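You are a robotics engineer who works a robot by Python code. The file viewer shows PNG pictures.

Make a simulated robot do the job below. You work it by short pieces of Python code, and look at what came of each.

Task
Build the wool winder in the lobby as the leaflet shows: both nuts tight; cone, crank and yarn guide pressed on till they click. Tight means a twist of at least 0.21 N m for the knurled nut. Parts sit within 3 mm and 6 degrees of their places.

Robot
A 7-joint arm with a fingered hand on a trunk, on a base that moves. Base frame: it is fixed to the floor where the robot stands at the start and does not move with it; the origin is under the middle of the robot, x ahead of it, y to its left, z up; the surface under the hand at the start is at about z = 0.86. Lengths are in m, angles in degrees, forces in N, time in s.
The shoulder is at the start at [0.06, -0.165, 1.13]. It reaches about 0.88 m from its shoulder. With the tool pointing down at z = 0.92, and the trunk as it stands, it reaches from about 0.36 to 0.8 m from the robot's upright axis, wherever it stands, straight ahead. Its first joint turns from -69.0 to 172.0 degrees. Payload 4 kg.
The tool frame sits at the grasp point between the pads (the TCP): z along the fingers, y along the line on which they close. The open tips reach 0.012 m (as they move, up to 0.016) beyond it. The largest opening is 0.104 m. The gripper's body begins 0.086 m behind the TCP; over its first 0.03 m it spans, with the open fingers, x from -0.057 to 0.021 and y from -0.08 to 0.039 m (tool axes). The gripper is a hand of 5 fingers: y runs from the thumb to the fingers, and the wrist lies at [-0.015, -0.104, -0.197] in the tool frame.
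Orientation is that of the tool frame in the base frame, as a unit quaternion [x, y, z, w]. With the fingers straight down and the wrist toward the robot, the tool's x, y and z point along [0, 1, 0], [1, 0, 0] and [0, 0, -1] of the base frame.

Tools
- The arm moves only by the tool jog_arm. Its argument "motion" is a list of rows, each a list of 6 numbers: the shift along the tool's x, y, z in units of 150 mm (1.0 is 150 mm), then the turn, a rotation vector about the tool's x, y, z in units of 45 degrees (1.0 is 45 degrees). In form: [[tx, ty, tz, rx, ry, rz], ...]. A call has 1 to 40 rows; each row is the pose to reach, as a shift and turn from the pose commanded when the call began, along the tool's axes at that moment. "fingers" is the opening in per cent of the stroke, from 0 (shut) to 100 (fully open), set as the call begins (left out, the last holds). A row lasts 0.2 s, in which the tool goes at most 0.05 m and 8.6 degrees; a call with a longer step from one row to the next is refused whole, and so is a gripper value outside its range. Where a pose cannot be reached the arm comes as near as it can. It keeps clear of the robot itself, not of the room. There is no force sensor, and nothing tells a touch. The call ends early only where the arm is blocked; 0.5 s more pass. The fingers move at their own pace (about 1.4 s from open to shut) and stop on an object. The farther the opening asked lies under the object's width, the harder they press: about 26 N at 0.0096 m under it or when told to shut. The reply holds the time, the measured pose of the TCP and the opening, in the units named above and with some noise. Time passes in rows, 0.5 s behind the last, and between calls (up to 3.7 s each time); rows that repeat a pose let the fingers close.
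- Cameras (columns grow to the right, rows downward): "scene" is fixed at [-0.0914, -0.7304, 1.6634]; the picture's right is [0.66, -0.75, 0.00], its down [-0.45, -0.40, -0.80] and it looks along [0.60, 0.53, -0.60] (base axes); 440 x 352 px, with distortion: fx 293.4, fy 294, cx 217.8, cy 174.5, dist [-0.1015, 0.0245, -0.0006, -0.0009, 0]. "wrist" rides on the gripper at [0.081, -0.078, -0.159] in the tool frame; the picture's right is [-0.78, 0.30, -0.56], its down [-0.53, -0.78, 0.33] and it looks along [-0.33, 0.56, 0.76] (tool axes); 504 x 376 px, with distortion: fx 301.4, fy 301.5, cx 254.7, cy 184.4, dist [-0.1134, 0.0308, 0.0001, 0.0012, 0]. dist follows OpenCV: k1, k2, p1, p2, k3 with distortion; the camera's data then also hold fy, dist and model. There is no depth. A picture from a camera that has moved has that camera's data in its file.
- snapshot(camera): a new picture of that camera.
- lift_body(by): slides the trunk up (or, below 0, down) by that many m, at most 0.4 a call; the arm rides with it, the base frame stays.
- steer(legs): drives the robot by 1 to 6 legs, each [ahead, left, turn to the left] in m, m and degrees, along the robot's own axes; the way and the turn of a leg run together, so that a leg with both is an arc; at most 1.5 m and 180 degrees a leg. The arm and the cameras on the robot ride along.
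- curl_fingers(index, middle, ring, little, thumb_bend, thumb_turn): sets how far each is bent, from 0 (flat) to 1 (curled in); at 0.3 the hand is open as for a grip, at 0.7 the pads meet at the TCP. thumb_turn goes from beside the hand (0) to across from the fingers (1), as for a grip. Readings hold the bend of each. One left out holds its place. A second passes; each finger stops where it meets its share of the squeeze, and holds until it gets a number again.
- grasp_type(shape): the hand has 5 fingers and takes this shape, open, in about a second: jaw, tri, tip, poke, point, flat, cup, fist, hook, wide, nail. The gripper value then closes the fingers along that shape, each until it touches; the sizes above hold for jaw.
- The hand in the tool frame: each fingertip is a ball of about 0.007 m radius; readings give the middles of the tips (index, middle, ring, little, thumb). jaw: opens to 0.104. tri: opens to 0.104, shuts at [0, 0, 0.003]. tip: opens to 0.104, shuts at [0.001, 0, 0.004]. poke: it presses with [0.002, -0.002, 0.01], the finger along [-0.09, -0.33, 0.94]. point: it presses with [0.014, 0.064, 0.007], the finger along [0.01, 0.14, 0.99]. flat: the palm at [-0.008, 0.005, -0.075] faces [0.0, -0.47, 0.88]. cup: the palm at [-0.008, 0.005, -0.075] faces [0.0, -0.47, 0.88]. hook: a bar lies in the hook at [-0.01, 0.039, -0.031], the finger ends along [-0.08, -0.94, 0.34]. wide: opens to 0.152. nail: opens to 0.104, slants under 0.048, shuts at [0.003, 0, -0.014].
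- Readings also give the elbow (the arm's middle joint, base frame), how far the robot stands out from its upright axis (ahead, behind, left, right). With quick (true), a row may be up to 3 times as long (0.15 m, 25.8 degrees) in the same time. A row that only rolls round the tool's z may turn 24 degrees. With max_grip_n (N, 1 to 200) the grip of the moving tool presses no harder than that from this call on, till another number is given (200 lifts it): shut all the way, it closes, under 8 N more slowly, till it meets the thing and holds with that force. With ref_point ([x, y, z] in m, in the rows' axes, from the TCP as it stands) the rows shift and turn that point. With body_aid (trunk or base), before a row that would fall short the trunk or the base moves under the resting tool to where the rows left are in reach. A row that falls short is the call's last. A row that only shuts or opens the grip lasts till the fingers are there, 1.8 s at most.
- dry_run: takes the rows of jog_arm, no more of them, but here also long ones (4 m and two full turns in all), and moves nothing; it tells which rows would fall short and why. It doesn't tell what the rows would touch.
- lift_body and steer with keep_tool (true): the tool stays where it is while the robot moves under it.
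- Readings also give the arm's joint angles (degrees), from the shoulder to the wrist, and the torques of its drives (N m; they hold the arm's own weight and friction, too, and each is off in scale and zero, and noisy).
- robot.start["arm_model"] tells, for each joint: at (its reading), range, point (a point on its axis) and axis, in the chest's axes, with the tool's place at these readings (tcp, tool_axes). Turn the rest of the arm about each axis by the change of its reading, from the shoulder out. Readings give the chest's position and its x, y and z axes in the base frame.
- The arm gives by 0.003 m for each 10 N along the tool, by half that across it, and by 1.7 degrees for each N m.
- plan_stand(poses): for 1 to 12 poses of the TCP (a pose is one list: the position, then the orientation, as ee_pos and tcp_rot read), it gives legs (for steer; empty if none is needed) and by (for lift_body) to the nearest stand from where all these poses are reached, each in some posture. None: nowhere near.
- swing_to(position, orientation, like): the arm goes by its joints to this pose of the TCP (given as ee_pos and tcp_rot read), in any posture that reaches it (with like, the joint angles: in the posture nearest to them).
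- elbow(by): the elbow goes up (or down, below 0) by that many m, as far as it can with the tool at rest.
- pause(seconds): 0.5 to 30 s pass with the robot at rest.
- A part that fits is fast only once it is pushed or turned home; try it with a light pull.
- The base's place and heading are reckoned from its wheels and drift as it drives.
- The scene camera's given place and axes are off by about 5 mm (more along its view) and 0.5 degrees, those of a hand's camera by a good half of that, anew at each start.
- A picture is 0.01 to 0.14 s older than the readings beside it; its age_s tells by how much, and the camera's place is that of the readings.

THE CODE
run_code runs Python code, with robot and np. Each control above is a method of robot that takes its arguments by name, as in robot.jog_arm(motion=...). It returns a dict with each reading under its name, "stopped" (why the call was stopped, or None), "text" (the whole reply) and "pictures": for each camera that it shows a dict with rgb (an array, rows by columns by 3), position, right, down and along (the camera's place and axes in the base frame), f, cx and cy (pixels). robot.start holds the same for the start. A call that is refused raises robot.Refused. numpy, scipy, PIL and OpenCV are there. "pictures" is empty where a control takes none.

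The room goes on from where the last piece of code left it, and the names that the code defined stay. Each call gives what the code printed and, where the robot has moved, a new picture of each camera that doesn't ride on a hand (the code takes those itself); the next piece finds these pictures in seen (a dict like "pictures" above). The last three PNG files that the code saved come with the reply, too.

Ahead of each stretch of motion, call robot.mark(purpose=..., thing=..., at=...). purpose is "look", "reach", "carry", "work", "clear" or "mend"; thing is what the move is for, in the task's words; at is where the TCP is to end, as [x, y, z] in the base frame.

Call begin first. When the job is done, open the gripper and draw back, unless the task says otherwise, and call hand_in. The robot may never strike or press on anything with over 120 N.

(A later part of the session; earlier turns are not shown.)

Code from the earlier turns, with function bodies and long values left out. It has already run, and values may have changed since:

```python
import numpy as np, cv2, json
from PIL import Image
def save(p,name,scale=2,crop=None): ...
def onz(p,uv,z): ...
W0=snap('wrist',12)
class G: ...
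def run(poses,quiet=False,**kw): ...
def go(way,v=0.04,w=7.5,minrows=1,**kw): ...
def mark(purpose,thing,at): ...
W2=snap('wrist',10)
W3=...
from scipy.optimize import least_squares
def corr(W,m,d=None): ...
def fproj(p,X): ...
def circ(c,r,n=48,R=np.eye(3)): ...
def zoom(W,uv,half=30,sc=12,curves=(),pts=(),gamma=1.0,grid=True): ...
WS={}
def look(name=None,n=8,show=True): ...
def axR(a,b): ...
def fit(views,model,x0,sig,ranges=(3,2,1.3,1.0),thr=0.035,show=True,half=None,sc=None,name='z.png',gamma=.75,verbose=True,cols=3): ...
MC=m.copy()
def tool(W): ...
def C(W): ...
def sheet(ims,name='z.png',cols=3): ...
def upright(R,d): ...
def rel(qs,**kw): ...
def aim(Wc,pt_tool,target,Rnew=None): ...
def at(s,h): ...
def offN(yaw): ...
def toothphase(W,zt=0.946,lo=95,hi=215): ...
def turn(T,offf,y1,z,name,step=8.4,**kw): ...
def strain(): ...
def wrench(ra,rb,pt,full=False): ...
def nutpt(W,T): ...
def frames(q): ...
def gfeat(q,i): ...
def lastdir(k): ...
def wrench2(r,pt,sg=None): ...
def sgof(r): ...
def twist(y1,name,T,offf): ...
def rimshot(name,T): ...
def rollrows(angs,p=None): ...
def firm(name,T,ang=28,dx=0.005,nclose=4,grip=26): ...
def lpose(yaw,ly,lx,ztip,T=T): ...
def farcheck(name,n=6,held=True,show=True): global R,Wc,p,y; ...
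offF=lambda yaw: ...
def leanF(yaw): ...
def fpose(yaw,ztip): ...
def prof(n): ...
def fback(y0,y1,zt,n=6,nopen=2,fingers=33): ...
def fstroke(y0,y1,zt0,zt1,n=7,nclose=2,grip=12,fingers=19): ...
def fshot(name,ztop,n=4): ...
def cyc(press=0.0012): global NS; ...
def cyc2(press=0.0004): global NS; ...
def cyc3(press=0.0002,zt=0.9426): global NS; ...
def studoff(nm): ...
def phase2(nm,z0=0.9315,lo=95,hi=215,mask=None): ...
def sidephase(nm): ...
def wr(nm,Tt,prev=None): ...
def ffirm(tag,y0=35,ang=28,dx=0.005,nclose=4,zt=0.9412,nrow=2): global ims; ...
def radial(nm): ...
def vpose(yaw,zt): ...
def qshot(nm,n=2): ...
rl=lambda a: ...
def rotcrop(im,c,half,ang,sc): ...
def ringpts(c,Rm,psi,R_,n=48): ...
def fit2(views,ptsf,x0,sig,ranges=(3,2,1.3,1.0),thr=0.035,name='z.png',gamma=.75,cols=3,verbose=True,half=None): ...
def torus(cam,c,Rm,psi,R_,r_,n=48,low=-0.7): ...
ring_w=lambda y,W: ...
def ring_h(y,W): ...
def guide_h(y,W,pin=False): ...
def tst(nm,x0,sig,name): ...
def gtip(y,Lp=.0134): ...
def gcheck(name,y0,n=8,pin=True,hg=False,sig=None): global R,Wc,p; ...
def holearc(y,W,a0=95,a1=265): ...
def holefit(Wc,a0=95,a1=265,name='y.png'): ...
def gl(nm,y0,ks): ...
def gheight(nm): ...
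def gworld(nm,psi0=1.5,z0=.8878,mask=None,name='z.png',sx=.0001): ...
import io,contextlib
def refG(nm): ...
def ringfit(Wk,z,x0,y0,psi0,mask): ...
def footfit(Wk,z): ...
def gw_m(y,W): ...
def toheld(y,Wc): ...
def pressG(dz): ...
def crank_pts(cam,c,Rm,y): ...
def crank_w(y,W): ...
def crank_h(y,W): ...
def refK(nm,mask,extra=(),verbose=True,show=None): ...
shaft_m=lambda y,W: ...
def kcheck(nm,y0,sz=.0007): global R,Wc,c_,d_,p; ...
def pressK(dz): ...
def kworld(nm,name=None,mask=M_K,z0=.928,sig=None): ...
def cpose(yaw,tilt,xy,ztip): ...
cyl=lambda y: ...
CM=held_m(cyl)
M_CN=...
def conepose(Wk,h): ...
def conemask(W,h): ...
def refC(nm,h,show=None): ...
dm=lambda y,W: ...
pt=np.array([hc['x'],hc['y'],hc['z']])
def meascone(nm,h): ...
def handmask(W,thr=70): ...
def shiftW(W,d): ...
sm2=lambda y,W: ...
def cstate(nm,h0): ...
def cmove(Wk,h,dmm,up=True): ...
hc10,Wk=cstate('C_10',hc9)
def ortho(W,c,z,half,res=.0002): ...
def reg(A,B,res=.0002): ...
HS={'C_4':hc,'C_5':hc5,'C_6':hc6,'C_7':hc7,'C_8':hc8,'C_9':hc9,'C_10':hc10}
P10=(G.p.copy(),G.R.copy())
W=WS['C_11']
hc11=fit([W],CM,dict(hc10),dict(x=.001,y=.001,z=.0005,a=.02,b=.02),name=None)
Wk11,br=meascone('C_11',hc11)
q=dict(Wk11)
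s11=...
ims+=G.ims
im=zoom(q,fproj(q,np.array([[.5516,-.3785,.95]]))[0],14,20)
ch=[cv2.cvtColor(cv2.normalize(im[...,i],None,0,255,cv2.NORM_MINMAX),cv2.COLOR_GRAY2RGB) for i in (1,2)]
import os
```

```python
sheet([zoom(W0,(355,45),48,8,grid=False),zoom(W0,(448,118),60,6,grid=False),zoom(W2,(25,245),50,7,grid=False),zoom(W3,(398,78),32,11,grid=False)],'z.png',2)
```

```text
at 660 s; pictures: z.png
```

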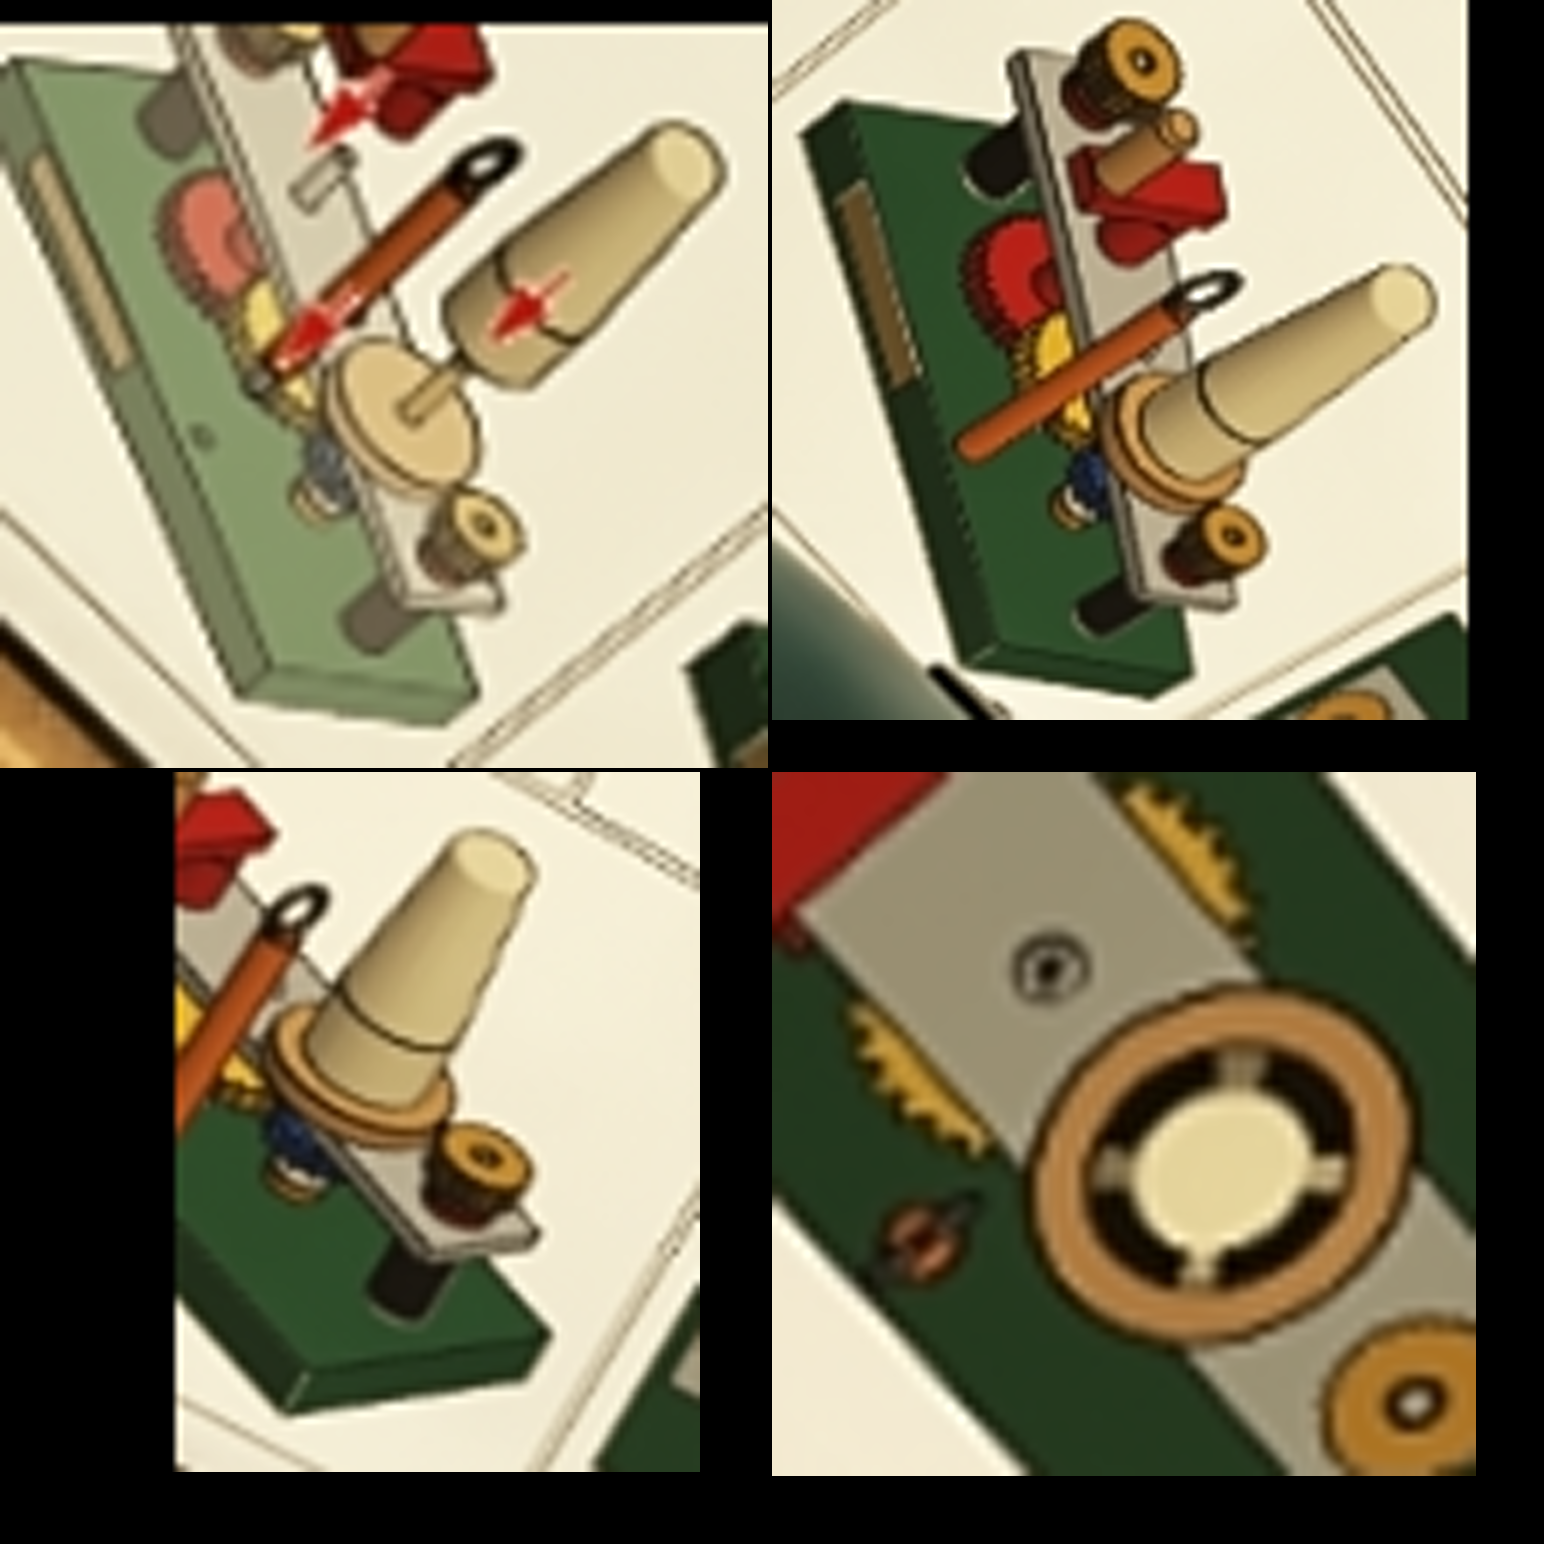

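```python
HS['C_11']=hc11
REF=dict(Wk11); REF['mk']=cv2.dilate(conemask(REF,hc11),np.ones((7,7),np.uint8))
pk=lambda uv,z:onz(REF,np.array(uv,float),z)
save(WS['C_11'],'w.png',3)
```

```text
at 660 s; pictures: w.png
```

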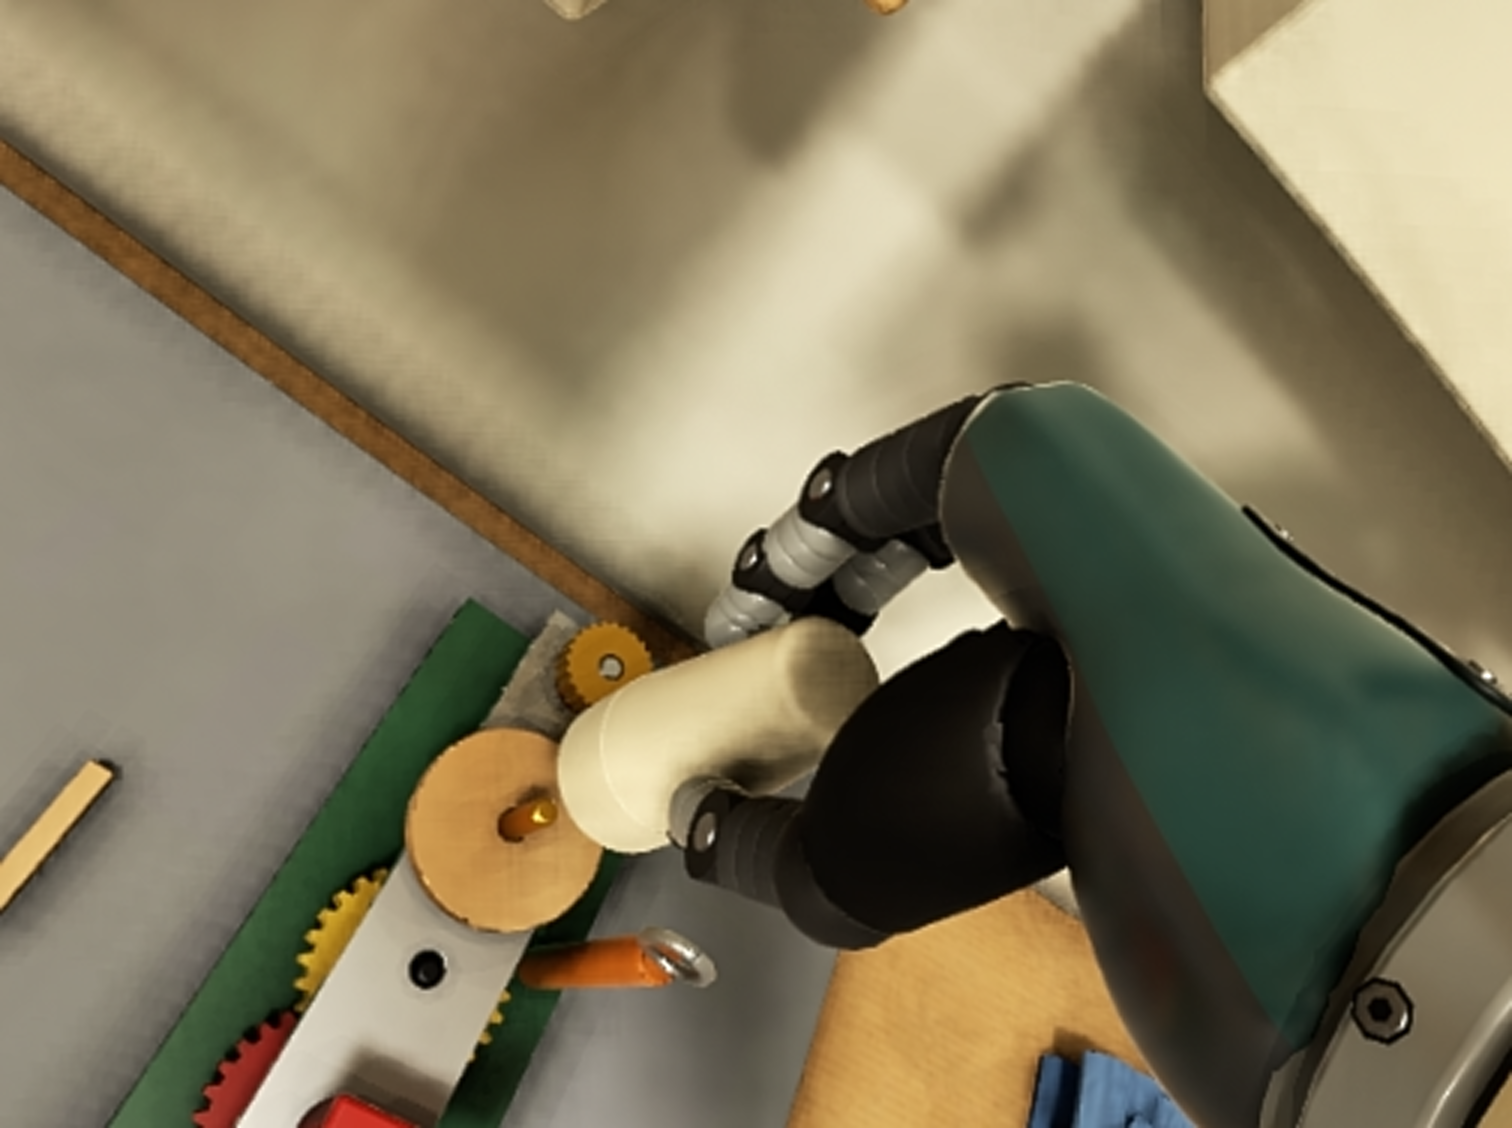

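```python
FT={'black':(pk((142.3,323),.927),.009),'nutF':(np.array([.6053,-.3817,.9458]),.011),'corner':(pk((157.5,201),.8877),.009),'yellow':(pk((106,310),.905),.011),'red':(pk((76,352),.903),.011),'stick':(pk((32,259),.875),.010),'crank':(pk((115,368),.957),.007),'ring':(np.array([.5268,-.4172,.984]),.011),'disc':(np.array([.5514,-.378,.9325]),.034)}
TIP=np.array([s11['x'],s11['y'],.9594])
def link(nm,h,verbose=True):
    W=WS[nm]; d=np.zeros(6)
    for it in range(2):
        q=corr(W,MC,d); q['isC']=True; q['mk']=cv2.dilate(conemask(q,h),np.ones((7,7),np.uint8)); obs={}
        for n,(c,r) in FT.items():
            try:
                s=reg(ortho(REF,c,c[2],r+.002),ortho(q,c,c[2],r+.002))*1e-3
                if np.abs(s).max()<.004: obs[n]=fproj(q,np.array([c+[s[0],s[1],0]]))[0]
            except Exception as ex: pass
        sv=np.r_[[.001]*3,[np.radians(.08)]*3]
        def rs(z):
            q_=corr(W,MC,z*sv); e=np.concatenate([(fproj(q_,np.array([FT[n][0]]))[0]-u)/.15 for n,u in obs.items()]); e2=e*e+1e-12
            return np.r_[z,e*np.sqrt(np.log1p(e2)/e2)]
        so=least_squares(rs,d/sv); d=so.x*sv
    q=corr(W,MC,d); q['isC']=True; q['mask']=M_CN
    c,a=conepose(q,h); ray_=c-q['position']; c2_=c+ray_/ray_[2]*(-.001)
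    print(nm,'d',(d[:3]*1e3).round(2),'bottom-tip',((c-TIP)*1e3).round(2),'corr',((c2_-TIP)*1e3).round(2),'axis',a[:2].round(3))
    if verbose: print('   ',{n:(fproj(q,np.array([FT[n][0]]))[0]-u).round(2).tolist() for n,u in obs.items()})
    return q
LK={k:link(k,HS[k]) for k in ['C_4','C_5','C_6','C_7','C_8','C_9','C_10']}
```

```text
C_4 d [ 0.74 -0.69  1.79] bottom-tip [-0.52  1.3  11.08] corr [-0.07  0.93 10.08] axis [-0.022  0.004]
    {'black': [0.2, -0.07], 'nutF': [-0.07, -0.0], 'corner': [0.37, -0.01], 'yellow': [-0.27, 0.11], 'red': [-0.0, -0.44], 'stick': [-0.12, 0.07], 'crank': [0.59, 0.05], 'ring': [-1.65, -1.37], 'disc': [0.14, -0.32]}
C_5 d [-0.21 -0.39  1.5 ] bottom-tip [-0.44 -0.47  2.68] corr [-0.01 -0.82  1.68] axis [-0.002 -0.006]
    {'black': [-0.03, -0.13], 'nutF': [-0.12, 0.12], 'corner': [0.13, 0.01], 'yellow': [-0.24, -0.02], 'red': [-0.05, -0.47], 'stick': [-0.05, 0.05], 'crank': [0.38, 0.07], 'ring': [0.22, -1.22], 'disc': [0.22, -0.7]}
C_6 d [-1.13 -0.08  1.33] bottom-tip [0.35 0.38 0.97] corr [ 0.78  0.01 -0.03] axis [ 0.006 -0.011]
    {'black': [0.05, -0.06], 'nutF': [-0.05, 0.12], 'corner': [-0.01, -0.0], 'yellow': [-0.25, -0.02], 'red': [-0.01, -0.3], 'stick': [-0.3, 0.15], 'crank': [1.01, 0.23], 'ring': [0.26, -1.39], 'disc': [0.57, -0.28]}
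C_7 d [ 0.73 -0.38  1.36] bottom-tip [-0.65  0.47  1.78] corr [-0.21  0.1   0.78] axis [-0.012  0.006]
    {'black': [-0.0, -0.2], 'nutF': [-0.1, 0.1], 'corner': [0.02, 0.01], 'yellow': [-0.23, -0.02], 'red': [0.03, -0.57], 'stick': [-0.07, 0.06], 'crank': [0.64, 0.12], 'ring': [0.34, -1.38], 'disc': [0.31, -0.21]}
C_8 d [ 0.41 -0.5   1.8 ] bottom-tip [-1.21  0.19  2.17] corr [-0.78 -0.17  1.17] axis [-0.019  0.01 ]
    {'black': [-0.04, -0.21], 'nutF': [-0.08, 0.04], 'corner': [0.04, 0.03], 'yellow': [-0.37, 0.02], 'red': [0.04, -0.56], 'stick': [-0.19, 0.03], 'crank': [0.72, 0.1], 'ring': [0.31, -1.47], 'disc': [0.27, -0.22]}
C_9 d [-0.19 -0.26  0.35] bottom-tip [-0.4   0.38  4.61] corr [0.03 0.01 3.61] axis [-0.018  0.012]
    {'black': [0.02, -0.12], 'nutF': [-0.06, 0.19], 'corner': [-0.01, 0.02], 'yellow': [-0.26, -0.0], 'red': [0.05, -0.36], 'stick': [-0.11, 0.06], 'crank': [0.72, 0.19], 'ring': [0.67, -1.32], 'disc': [0.37, -0.19]}
C_10 d [ 0.35 -0.37  0.15] bottom-tip [-1.36  1.16  1.82] corr [-0.96  0.81  0.82] axis [0.003 0.004]
    {'black': [0.16, -0.06], 'nutF': [-0.05, 0.09], 'corner': [0.13, -0.0], 'yellow': [-0.31, 0.06], 'red': [-0.0, -0.22], 'stick': [-0.09, 0.06], 'crank': [0.95, 0.33], 'ring': [-0.03, -0.71], 'disc': [0.48, -0.14]}
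at 660 s; pictures: none, as the robot has not moved
```

```python
def cgo(q,h,dz,tg=(-.8,.65),extra=(0,0)):
    c,a=conepose(q,h); d=(TIP+np.array([tg[0]+extra[0],tg[1]+extra[1],dz])*1e-3-c)*1e3
    return cmove(q,h,d)
e=cgo(REF,hc11,6.0,extra=(-.2,-.3)); print((e[0]-P10[0])*1e3)
mark('carry','cone',[0.552,-0.380,0.991])
go([(e[0]+[.001,-.001,.005],e[1]),e],v=.009)
def cst(nm,h0):
    W=look(nm,n=12,show=False); W['mask']=M_CN
    h=fit([W],CM,dict(h0,z=.056),dict(x=.001,y=.001,z=.0001,a=.02,b=.02),name=None)
    q=link(nm,h,verbose=False); wrench2(G.last,pt); return h,q
hc12,q12=cst('C_12',hc11)
```

```text
[-1.1349 -1.2172  3.7083]
t 661.0 stop None pos [ 0.5499 -0.3795  1.0213] err mm [-1.2  0.6  2.2] rot [-0.   0.4 -0. ] gap 0.0262 q [90.5, 81.4, -96.7, 103.7, 70.5, -47.0, 29.6]
tool [ 0.5484 -0.3789  1.0203] off mm [-2.7   1.2   1.23] rot [-0.09  0.33  0.23]
x=1.17(0.10) y=-3.15(0.12) z=55.99(0.10) a=61.66(3.32) b=7.08(2.67) n [98] rms 0.29
C_12 d [ 1.07 -0.53  1.09] bottom-tip [-2.55  1.08  5.95] corr [-2.14  0.73  4.95] axis [ 0.009 -0.007]
F [-0.3 -0.2 -0.1] Mz -0.009 sd [0.69 0.35 0.83 0.07] res [-0.13  0.83 -0.08  0.24 -0.03  0.05  0.01]
at 661 s; pictures: scene
```

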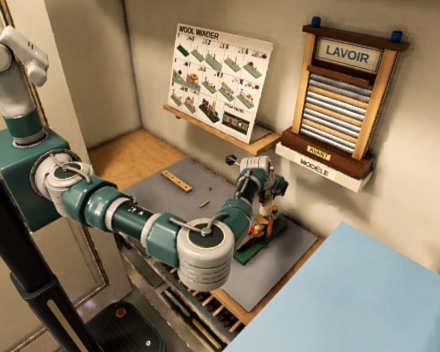

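```python
e=cgo(q12,hc12,3.3,extra=(0,0)); print((e[0]-G.p)*1e3)
go([e],v=.003,minrows=2)
hc13,q13=cst('C_13',hc12)
```

```text
[ 1.2661 -0.0327 -2.6369]
t 661.7 stop None pos [ 0.5506 -0.3798  1.017 ] err mm [-1.8  0.4  0.6] rot [-0.2  0.3  0.2] gap 0.0262 q [90.0, 81.2, -96.9, 103.9, 69.1, -46.4, 30.5]
tool [ 0.5516 -0.3792  1.0176] off mm [-0.78  0.96  1.12] rot [-0.1   0.39  0.01]
x=1.18(0.09) y=-3.19(0.12) z=56.00(0.10) a=61.45(2.83) b=7.55(2.43) n [106] rms 0.32
C_13 d [-0.69 -0.11  0.94] bottom-tip [-0.77  0.92  2.97] corr [-0.35  0.56  1.97] axis [0.002 0.001]
F [-1.  -0.2  1. ] Mz -0.017 sd [0.7  0.35 0.83 0.07] res [ 0.24  0.03 -0.1   0.06 -0.01  0.    0.  ]
at 662 s; pictures: scene
```

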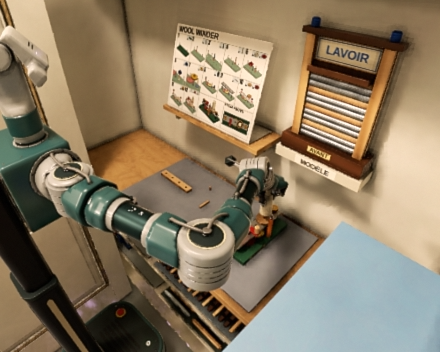

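```python
rel([(0,-.15,-2),(0,-.2,-4)])
hc14,q14=cst('C_14',hc13)
```

```text
t 662.6 stop None pos [ 0.5508 -0.3806  1.017 ] err mm [-1.6 -0.2  4.6] rot [-0.   0.1  0.1] gap 0.0264 q [89.8, 81.3, -96.9, 103.8, 69.0, -46.0, 30.4]
tool [ 0.5499 -0.3799  1.0163] off mm [-2.46  0.45  3.88] rot [-0.14  0.19  0.14]
x=1.62(0.10) y=-3.08(0.13) z=56.00(0.10) a=64.62(2.99) b=-3.64(2.67) n [102] rms 0.3
C_14 d [ 0.77 -0.08  0.48] bottom-tip [-0.65  0.56  1.34] corr [-0.23  0.2   0.34] axis [ 0.001 -0.009]
F [-0.8 -0.3  4.1] Mz 0.064 sd [0.7  0.35 0.84 0.07] res [-0.23 -0.04  0.06  0.25 -0.07 -0.01  0.01]
at 663 s; pictures: scene
```

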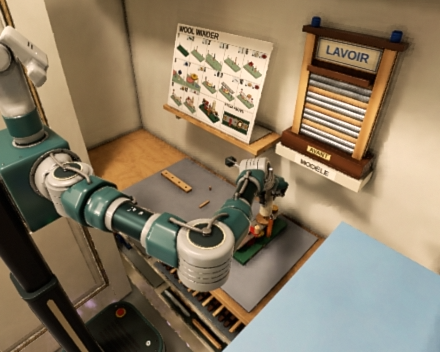

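```python
ks=list(WS.keys())
for k in ks[ks.index('G_1'):ks.index('K_1')]+ks[ks.index('K_5'):ks.index('K_13')]+ks[ks.index('C_4'):]:
    W=WS[k]; r=W['r']; p,R=tool(W)
    with contextlib.redirect_stdout(io.StringIO()): F=wrench2(r,np.array([0,0,.03]))
    print(k,r['t'],np.round(W['cmd'][0]*1e3,1),np.round((p-W['cmd'][0])*1e3,1),F[:3].round(1),r['finger_gap'])
q=q14; im=zoom(q,fproj(q,np.array([TIP]))[0],45,11,curves=[circ(TIP,.004,32),(circ(conepose(q,hc14)[0],.0199,64),(255,0,0)),(circ(conepose(q,hc14)[0],.0045,64),(255,0,0)),(circ([.5514,-.378,.934],.0288,64),(0,255,0))])
Image.fromarray(im).save('z.png')
```

```text
G_1 600.0 [507.  -28.6 960. ] [-2.8  0.2 -1. ] [ 0.4  0.1 -0.7] 0.0325
G_2 601.2 [527.2  -8.5 960.5] [-1.1  1.1  1. ] [-0.2 -0.1  0.3] 0.0252
G_3 602.4 [526.4  -9.3 959. ] [-0.1  1.   0.8] [-0.3  0.   0.7] 0.0081
G_4 603.7 [526.4  -9.3 977. ] [-1.5  1.9  1.2] [-0.2  0.4  0.9] 0.0054
G_5 607.8 [ 525.  -418.   980.5] [-2.   0.2  3.5] [-0.2 -0.2  0. ] 0.005
G_6 608.9 [ 526.2 -417.4  974.6] [ 0.1 -0.4  2.4] [ 0.2 -0.2 -0.5] 0.003
G_7 610.2 [ 524.3 -416.6  970.4] [-0.2  0.8  5.7] [-0.3 -0.2  5.9] 0.0039
G_8 611.2 [ 523.8 -416.6  974.4] [-1.6 -0.6  2.3] [-0.3 -0.3  0.5] 0.0052
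G_9 612.3 [ 524.9 -416.6  971.6] [-1.1 -0.5  3.1] [-0.7 -0.8  0.6] 0.0053
G_10 613.3 [ 524.9 -416.9  963.6] [-2.1  1.1  1.7] [-0.3 -0.2  0.4] 0.0053
G_11 614.4 [ 524.9 -416.9  957.6] [-0.7  0.7  3.8] [-1.8 -0.1  5.8] 0.0047
G_12 615.0 [ 525.2 -416.9  951.6] [-1.1  0.2  8.8] [-1.9 -0.1 13.5] 0.0054
G_13 615.8 [ 525.4 -416.9  946.6] [-3.  -0.7 12.2] [-4.6 -0.9 19.4] 0.0065
G_14 616.5 [ 524.9 -416.9  959.9] [-2.  -0.2  0.9] [-2.5 -0.1  0.5] 0.0062
G_15 617.4 [ 524.9 -416.9  963.1] [ 0.1 -0.5  2.2] [ 0.2 -0.2 -0.7] 0.0058
G_16 618.7 [ 521.  -417.8  944.1] [ 2.5  1.  15.4] [ 3.2 -2.2 21.5] 0.0044
G_17 618.7 [ 521.  -417.8  944.1] [ 2.5  1.  15.4] [ 3.2 -2.2 21.5] 0.0044
G_18 620.0 [ 523.8 -417.7  960.1] [-1.3  0.1  0.7] [-0.1  0.5 -1.5] 0.0032
G_190 620.7 [ 523.8 -417.7  961.3] [-1.7 -0.3 -0.2] [-0.2 -0.5 -4.5] 0.0032
G_191 621.1 [ 523.8 -417.7  962.5] [-1.2 -0.5 -1.1] [ 0.9 -0.4 -7.8] 0.0039
G_192 621.8 [ 523.8 -417.7  963.7] [-0.6 -1.1  0.5] [ 0.8 -0.1 -0.9] 0.004
G_20 623.0 [ 523.5 -420.1  963.1] [-0.1 -0.4  2.8] [ 0.4 -0.6  0.1] 0.004
G_21 624.0 [ 522.9 -420.8  949.8] [-0.2  0.6  8.1] [-0.9 -1.1 12.4] 0.0044
G_22 625.1 [ 523.5 -420.1  959.6] [-1.1 -0.5  0.1] [-0.5  1.2 -1.8] 0.0054
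G_23 625.6 [ 523.5 -420.1  960.7] [-1.2 -0.2 -0.6] [ 0.1  1.2 -4.7] 0.0042
G_24 627.5 [ 525.1 -416.4 1010.7] [-1.9  0.5  0.4] [-0.  -0.  -0.2] 0.0347
K_5 637.1 [ 463.9 -379.4  980.2] [-1.1 -1.1  1.9] [ 0.3 -0.2 -0. ] 0.0132
K_6 637.8 [ 464.6 -376.7  976.2] [-1.6 -0.5  1.4] [ 0.1 -0.1  0.1] 0.0132
K_7 638.9 [ 465.3 -377.2  970.2] [-1.6  0.3  1.7] [-1.4 -0.2  1.6] 0.0132
K_8 640.1 [ 464.7 -377.2  958.2] [-1.2  0.2  1.2] [ 0.1 -0.3  0.7] 0.0131
K_9 641.1 [ 463.7 -377.2  947.9] [-0.8  2.   7.6] [ 1.1 -1.2 11.2] 0.0147
K_10 642.1 [ 464.7 -377.2  957.2] [-1.6 -1.2  1.1] [ 2.2 -0.4 -2.7] 0.0147
K_11 642.4 [ 465.  -377.2  958. ] [-2.  -1.2  0.4] [ 3.5 -0.5 -4.5] 0.0147
K_12 642.8 [ 466.3 -377.2  958.5] [-2.   0.8  0.1] [ 1.   0.1 -5.6] 0.0147
C_4 653.4 [ 550.7 -379.6 1023.9] [-2.1  1.8  1. ] [ 0.1 -0.5 -0.3] 0.0259
C_5 654.6 [ 551.8 -381.2 1016.1] [-0.8  0.7  0.8] [-0.1 -0.3 -0.4] 0.0259
C_6 655.6 [ 551.8 -380.9 1009.1] [0.7 1.1 6.1] [-0.2 -0.5  7.6] 0.0266
C_7 656.6 [ 550.7 -380.  1012.4] [-1.6  1.1  3.5] [ 0.7 -0.4  4.2] 0.0264
C_8 657.2 [ 550.9 -379.8 1015.6] [-2.1  0.8  0.4] [ 1.6 -0.  -0.3] 0.0262
C_9 657.8 [ 551.6 -379.  1017.6] [-1.1 -0.2  2.3] [ 0.3 -0.1 -0.7] 0.0256
C_10 658.7 [ 552.3 -378.9 1015.4] [-2.1  0.2  1.7] [-0.8 -0.4  0.6] 0.0256
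C_11 659.9 [ 563.3 -388.9 1035.4] [-0.7 -0.1  2.1] [ 0.1 -0.1 -0.2] 0.0262
C_12 661.0 [ 551.1 -380.1 1019.1] [-2.7  1.2  1.2] [-0.2 -0.2 -0.2] 0.0262
C_13 661.7 [ 552.4 -380.2 1016.4] [-0.8  1.   1.1] [-1.1 -0.3  1. ] 0.0262
C_14 662.6 [ 552.4 -380.4 1012.4] [-2.5  0.4  3.9] [-0.8 -0.3  4.1] 0.0264
at 663 s; pictures: z.png
```

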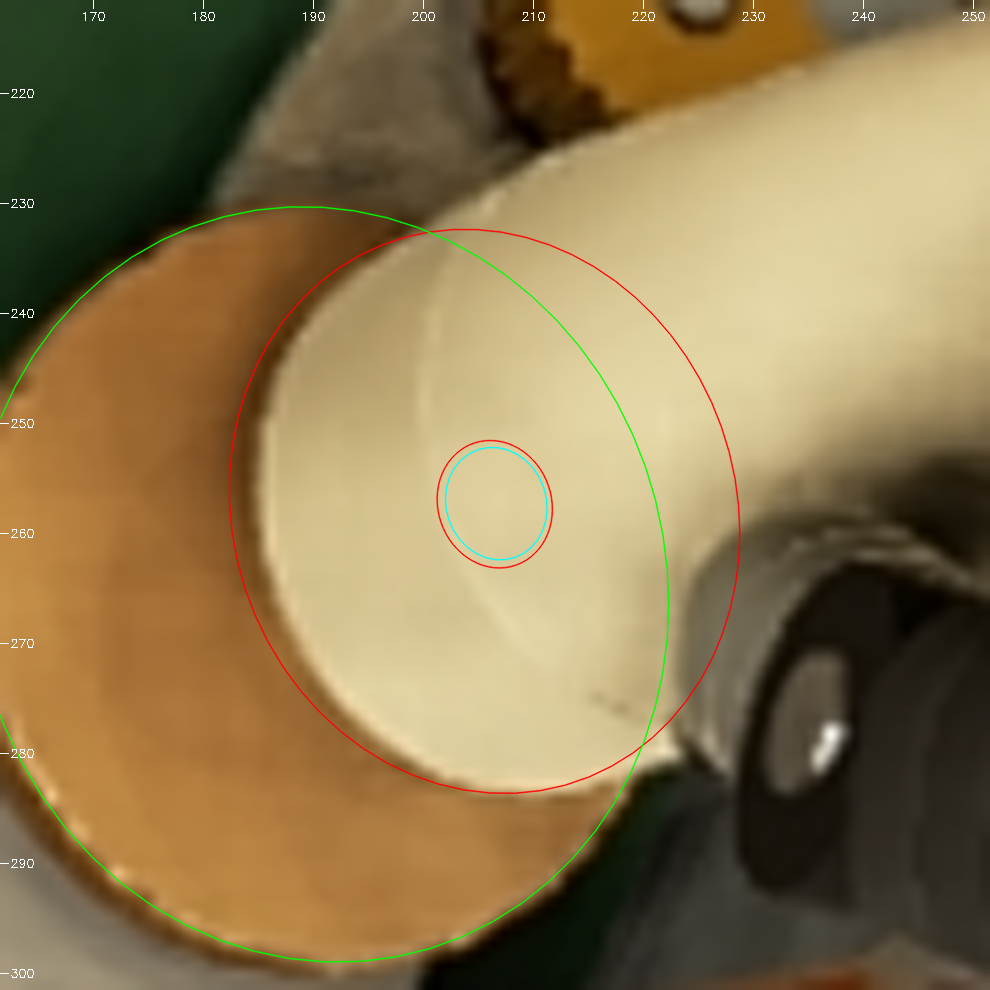

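```python
LK['C_14']=q14; LK['C_13']=q13
for k in ['C_5','C_6','C_8','C_13','C_14']:
    q=LK[k]; q['mask']=M_CN
    h=fit([q],CM,dict(hc13,x=0,y=-.0015,z=.057),dict(x=.002,y=.002,z=.001,a=.03,b=.03),name=None)
    c,a=conepose(q,h); ray_=c-q['position']; c2_=c+ray_/ray_[2]*(TIP[2]-c[2])
    print(k,'bottom-tip',((c-TIP)*1e3).round(2),'on tip plane',((c2_-TIP)*1e3).round(2),'axis',a[:2].round(3))
hc14=h
im=zoom(q,fproj(q,np.array([TIP]))[0],45,8,curves=[circ(TIP,.004,32),(circ(conepose(q,hc14)[0],.0199,64),(255,0,0)),(circ(conepose(q,hc14)[0],.0045,64),(255,0,0)),(circ([.5514,-.378,.934],.0288,64),(0,255,0))])
sheet([im]+G.ims,'z.png',2)
```

```text
x=-0.30(0.17) y=-2.01(0.20) z=56.71(0.68) a=69.31(5.26) b=2.39(3.96) n [103] rms 0.29
C_5 bottom-tip [ 0.86 -2.06  2.21] on tip plane [ 1.82 -2.87  0.  ] axis [-0.    -0.006]
x=-0.05(0.16) y=-2.44(0.20) z=56.01(0.66) a=84.10(5.71) b=-8.49(3.69) n [100] rms 0.34
C_6 bottom-tip [ 1.39 -1.09  0.93] on tip plane [ 1.81 -1.43  0.  ] axis [ 0.007 -0.011]
x=-0.61(0.18) y=-1.55(0.20) z=56.35(0.70) a=52.19(4.96) b=14.03(3.52) n [98] rms 0.33
C_8 bottom-tip [-0.09 -1.34  2.05] on tip plane [ 0.81 -2.11  0.  ] axis [-0.019  0.011]
x=-0.32(0.18) y=-2.19(0.19) z=56.03(0.69) a=62.71(4.94) b=7.93(3.48) n [110] rms 0.35
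C_13 bottom-tip [ 0.25 -0.56  2.98] on tip plane [ 1.51 -1.65  0.  ] axis [0.003 0.001]
x=0.06(0.15) y=-1.97(0.18) z=56.39(0.62) a=67.16(5.06) b=-4.28(3.73) n [104] rms 0.32
C_14 bottom-tip [ 0.52 -0.98  1.01] on tip plane [ 0.95 -1.35  0.  ] axis [ 0.004 -0.01 ]
at 663 s; pictures: z.png
```

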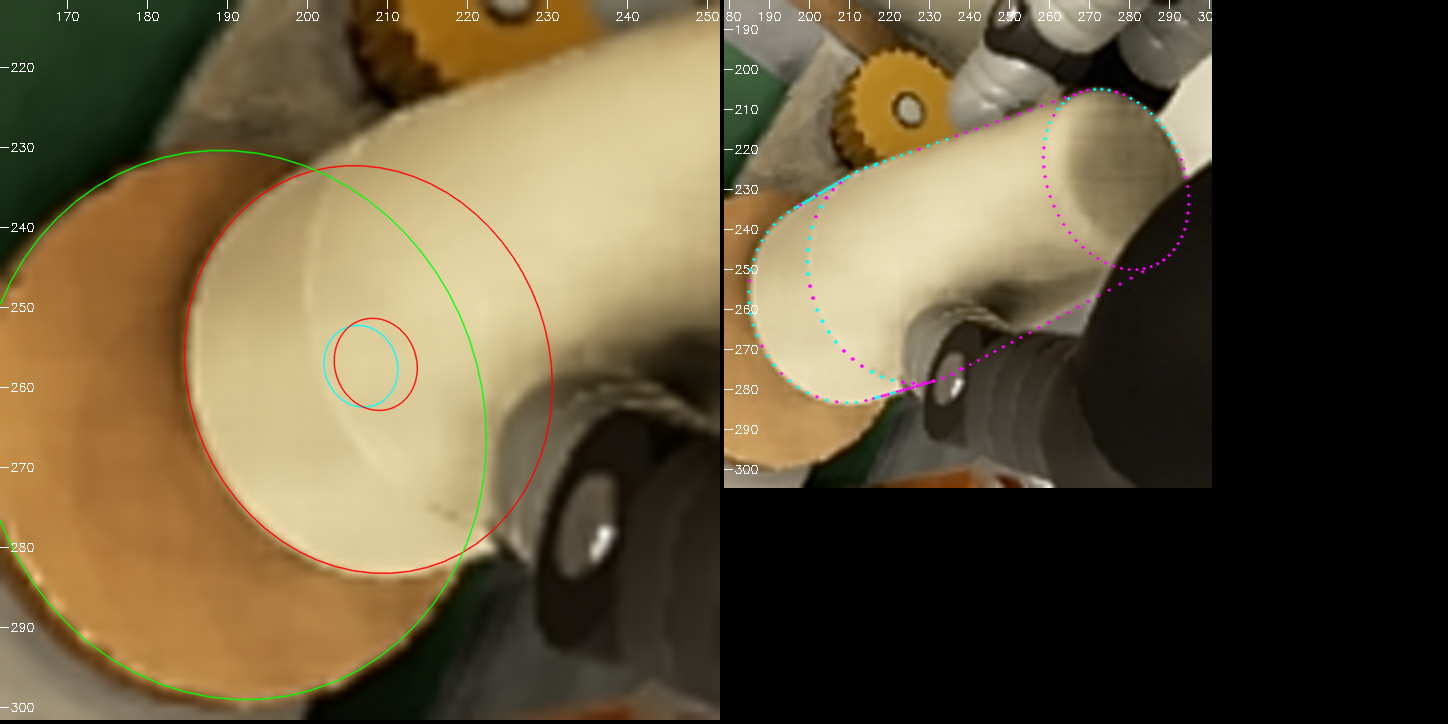

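```python
def cst(nm,h0):
    W=look(nm,n=12,show=False); q=C(W); q['mask']=M_CN
    h=fit([q],CM,dict(h0,z=.0575),dict(x=.001,y=.001,z=.0001,a=.02,b=.02),name=None); ims=G.ims[:]
    with contextlib.redirect_stdout(io.StringIO()): q=link(nm,h,verbose=False)
    c,a=conepose(q,h); print(nm,'bottom-tip',((c-TIP)*1e3).round(2),'axis',a[:2].round(3))
    im=zoom(q,fproj(q,np.array([c]))[0],45,7,curves=[circ([*TIP[:2],c[2]],.004,32),(circ(c,.0199,64),(255,0,0)),(circ(c,.0045,64),(255,0,0)),(circ([.5514,-.378,.934],.0288,64),(0,255,0))])
    sheet([im]+ims,'z.png',2)
    wrench2(G.last,pt); return h,q
mark('mend','cone',G.p+[-.0012,.0012,.006])
rel([(0,0,3.5),(-.3,.4,5.5),(-1.2,1.4,5.5)])
hc15,q15=cst('C_15',hc14)
```

```text
t 663.5 stop None pos [ 0.5496 -0.3786  1.0192] err mm [-1.6  0.4  1.3] rot [-0.1  0.2  0. ] gap 0.0264 q [90.1, 81.4, -96.5, 104.4, 69.0, -46.8, 30.6]
tool [ 0.5502 -0.378   1.0204] off mm [-1.01  0.96  2.47] rot [-0.22  0.32  0.08]
x=-0.57(0.10) y=-1.87(0.13) z=57.49(0.10) a=72.91(2.91) b=0.92(2.33) n [105] rms 0.33
C_15 bottom-tip [-0.75  0.14  3.83] axis [ 0.012 -0.004]
F [ 0.   0.  -0.2] Mz 0.068 sd [0.7  0.35 0.83 0.07] res [-0.14  0.54 -0.04  0.16 -0.02  0.03  0.  ]
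at 664 s; pictures: scene, z.png
```

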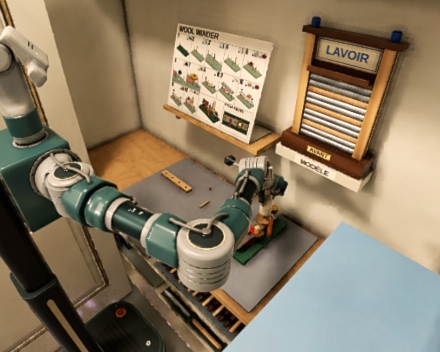

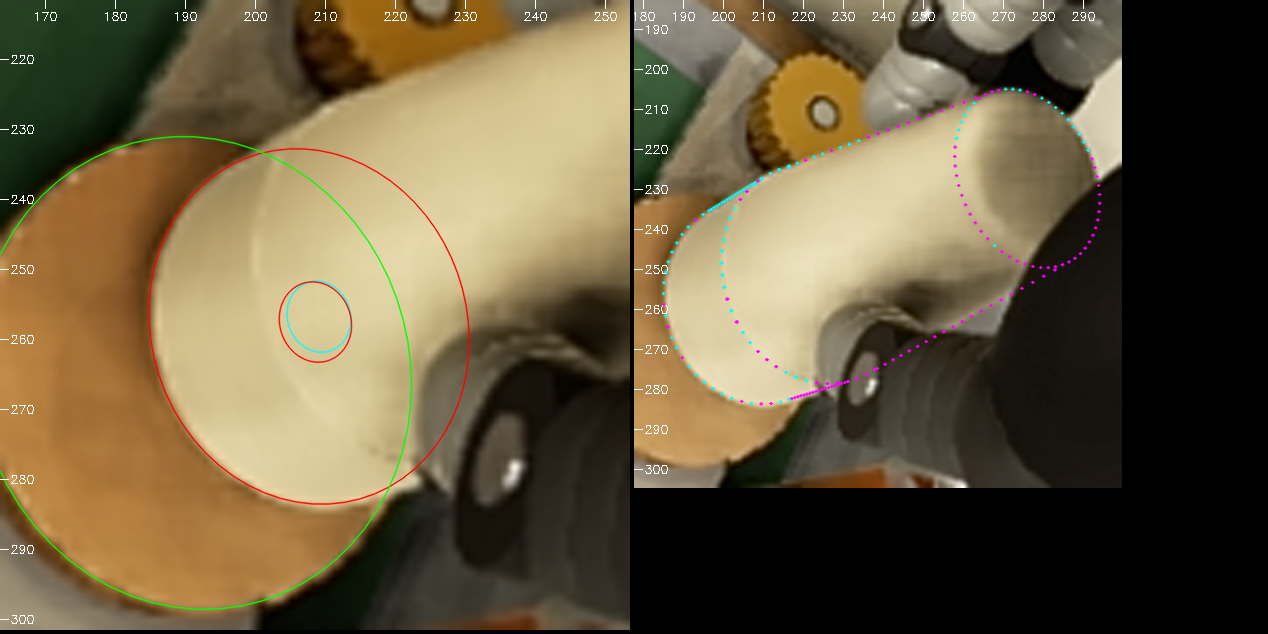

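```python
e=cgo(q15,hc15,1.8,tg=(-.3,.15)); print((e[0]-G.p)*1e3)
mark('carry','cone',[0.551,-0.379,0.991])
run([e,(e[0]+[0,0,-.0025],e[1]),(e[0]+[0,0,-.0055],e[1])])
hc16,q16=cst('C_16',hc15)
```

```text
[-0.2537  0.2141 -2.0556]
t 664.4 stop None pos [ 0.55   -0.379   1.0123] err mm [-0.9 -0.3  1.9] rot [-0.3  0.   0. ] gap 0.0264 q [89.0, 81.6, -96.9, 104.8, 66.8, -45.0, 32.1]
tool [ 0.5495 -0.3785  1.0123] off mm [-1.47  0.27  1.95] rot [-0.3   0.06  0.07]
x=-0.27(0.11) y=-2.03(0.13) z=57.49(0.10) a=75.51(2.78) b=-4.72(2.46) n [102] rms 0.33
C_16 bottom-tip [ 0.48 -0.39 -3.21] axis [-0.003 -0.004]
F [-1.  -0.2  0.4] Mz 0.02 sd [0.73 0.35 0.85 0.07] res [ 0.15  0.05 -0.06 -0.04  0.01  0.01 -0.  ]
at 664 s; pictures: scene, z.png
```

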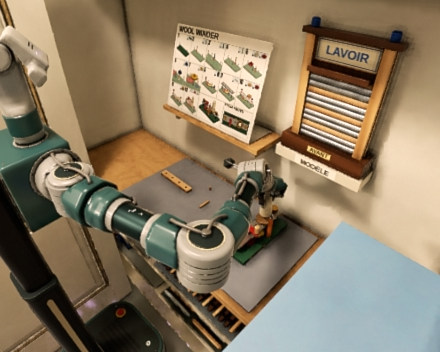

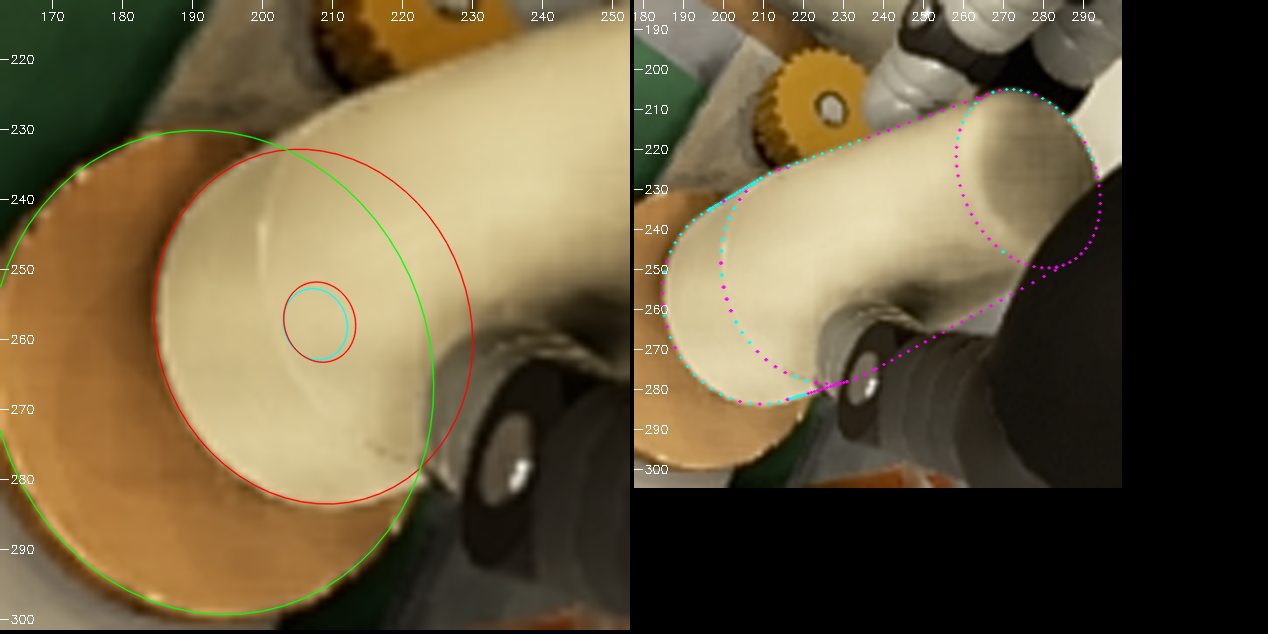

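```python
rel([(-.3,.3,-4),(-.5,.5,-10),(-.5,.5,-16),(-.5,.5,-19.5)])
hc17,q17=cst('C_17',hc16)
```

```text
t 665.7 stop None pos [ 0.5489 -0.3785  0.9923] err mm [-1.5 -0.3  1.4] rot [-0.2  0.1  0. ] gap 0.0259 q [88.3, 81.1, -99.8, 104.3, 64.3, -41.8, 34.3]
tool [ 0.5495 -0.3773  0.9941] off mm [-0.95  0.92  3.23] rot [-0.4   0.09  0.08]
x=-0.53(0.11) y=-1.53(0.11) z=57.49(0.10) a=58.56(2.63) b=4.30(2.51) n [107] rms 0.32
C_17 bottom-tip [  0.24   0.21 -23.  ] axis [-0.019  0.007]
F [-0.6 -0.1  0.1] Mz -0.005 sd [0.76 0.35 0.89 0.07] res [-0.66 -0.24  0.28  0.   -0.01 -0.02  0.  ]
at 666 s; pictures: scene, z.png
```

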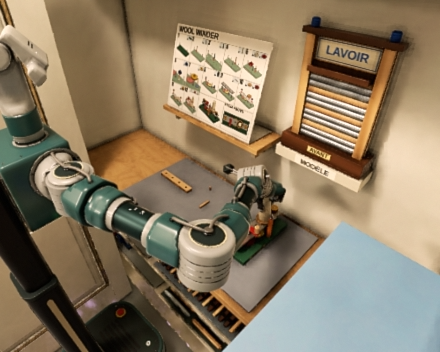

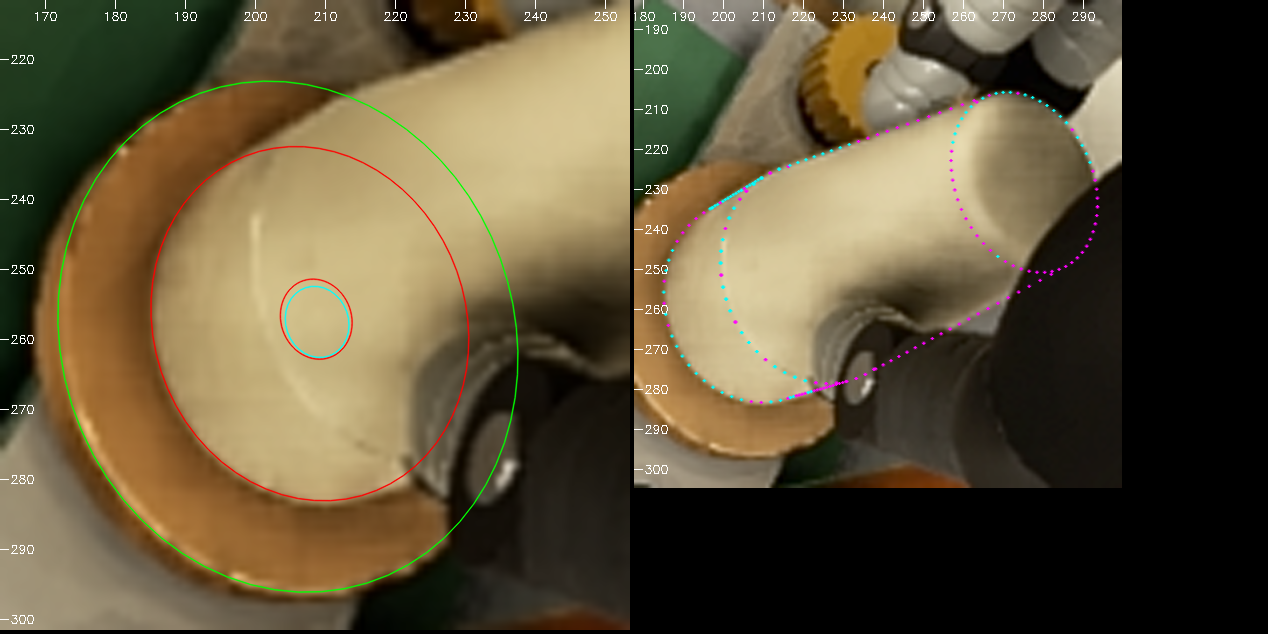

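```python
p,R=tool(q17); d=-(np.diag([1,-1,-1.])@axR((hc17['a']+hc16['a'])/2,(hc17['b']+hc16['b'])/2))[:,2]
pt_=np.array([hc17['x'],hc17['y'],hc17['z']]); e=aim(q17,pt_,p+R@pt_+[0,0,-.002],upright(R,d)); print((e[0]-G.p)*1e3)
SEAT=(e[0].copy(),e[1])
mark('work','cone',[0.551,-0.379,0.991])
run([e]+[(e[0]+np.array([-.11*k,-.05*k,-k])*1e-3,e[1]) for k in (3.5,7,10)],max_grip_n=12,fingers=0)
hc18,q18=cst('C_18',hc17)
```

```text
[ 0.5947 -0.1294 -1.9715]
t 666.7 stop None pos [ 0.5503 -0.3786  0.9901] err mm [ 0.4  0.3 11.2] rot [-0.1 -0.6  0.2] gap 0.0278 q [87.5, 80.7, -99.8, 103.3, 64.6, -40.8, 33.7]
tool [ 0.5483 -0.3775  0.9907] off mm [-1.59  1.38 11.76] rot [-0.26 -0.7   0.16]
x=-0.85(0.12) y=-1.45(0.14) z=57.48(0.10) a=82.41(3.97) b=-0.64(2.88) n [97] rms 0.41
C_18 bottom-tip [  0.6   -0.09 -26.85] axis [ 0.    -0.003]
F [-1.6  0.2 15.9] Mz 0.025 sd [0.77 0.35 0.9  0.07] res [-0.22  0.74  0.01 -0.36  0.14  0.07 -0.02]
at 667 s; pictures: scene, z.png
```

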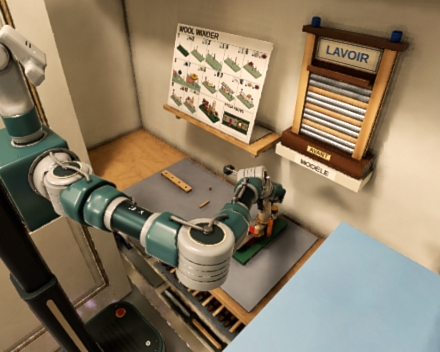

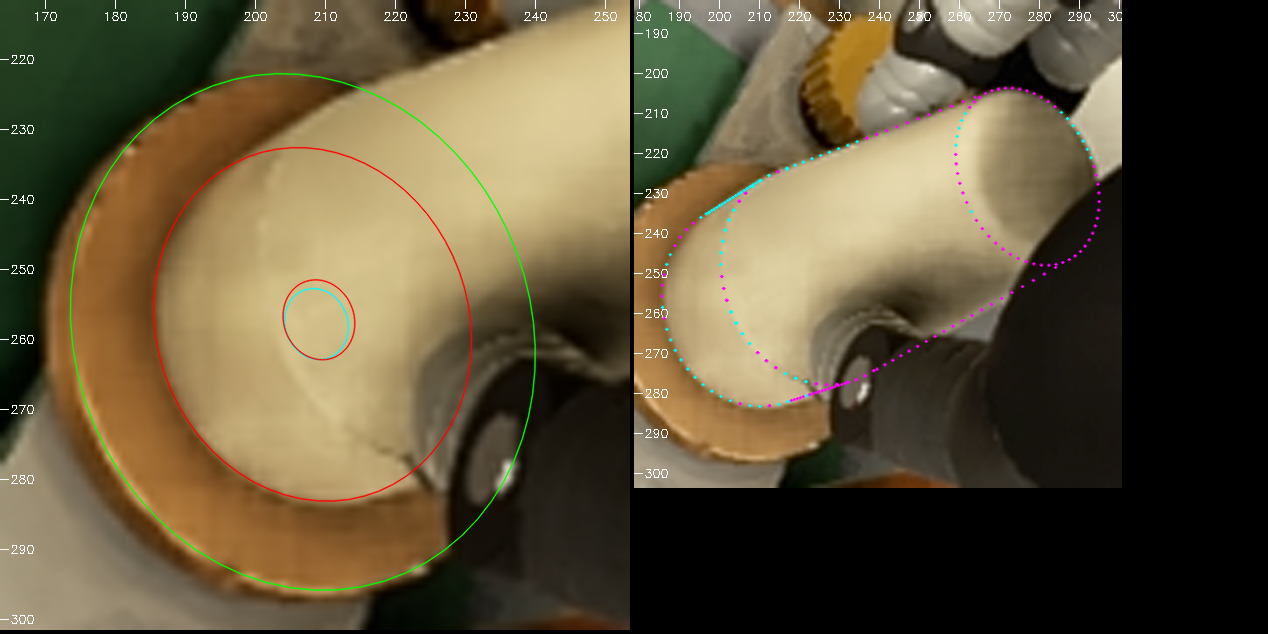

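```python
rel([(.6,.2,5),(1.3,.45,10),(1.5,.5,11.8)])
hc19,q19=cst('C_19',hc18)
```

```text
t 667.7 stop None pos [ 0.5499 -0.379   0.992 ] err mm [-1.5 -0.6  1.3] rot [-0.2  0.2 -0. ] gap 0.0271 q [87.9, 80.7, -99.3, 103.6, 65.4, -42.3, 33.4]
tool [ 0.5497 -0.3775  0.9925] off mm [-1.77  0.86  1.82] rot [-0.33  0.14  0.07]
x=-0.77(0.13) y=-1.49(0.12) z=57.49(0.10) a=65.36(3.21) b=11.73(4.39) n [105] rms 0.34
C_19 bottom-tip [  0.59  -0.34 -24.41] axis [-0.001  0.011]
F [-0.2 -0.1 -1.5] Mz 0.031 sd [0.75 0.35 0.89 0.07] res [ 0.01  0.41 -0.09  0.2  -0.04  0.02  0.01]
at 668 s; pictures: scene, z.png
```

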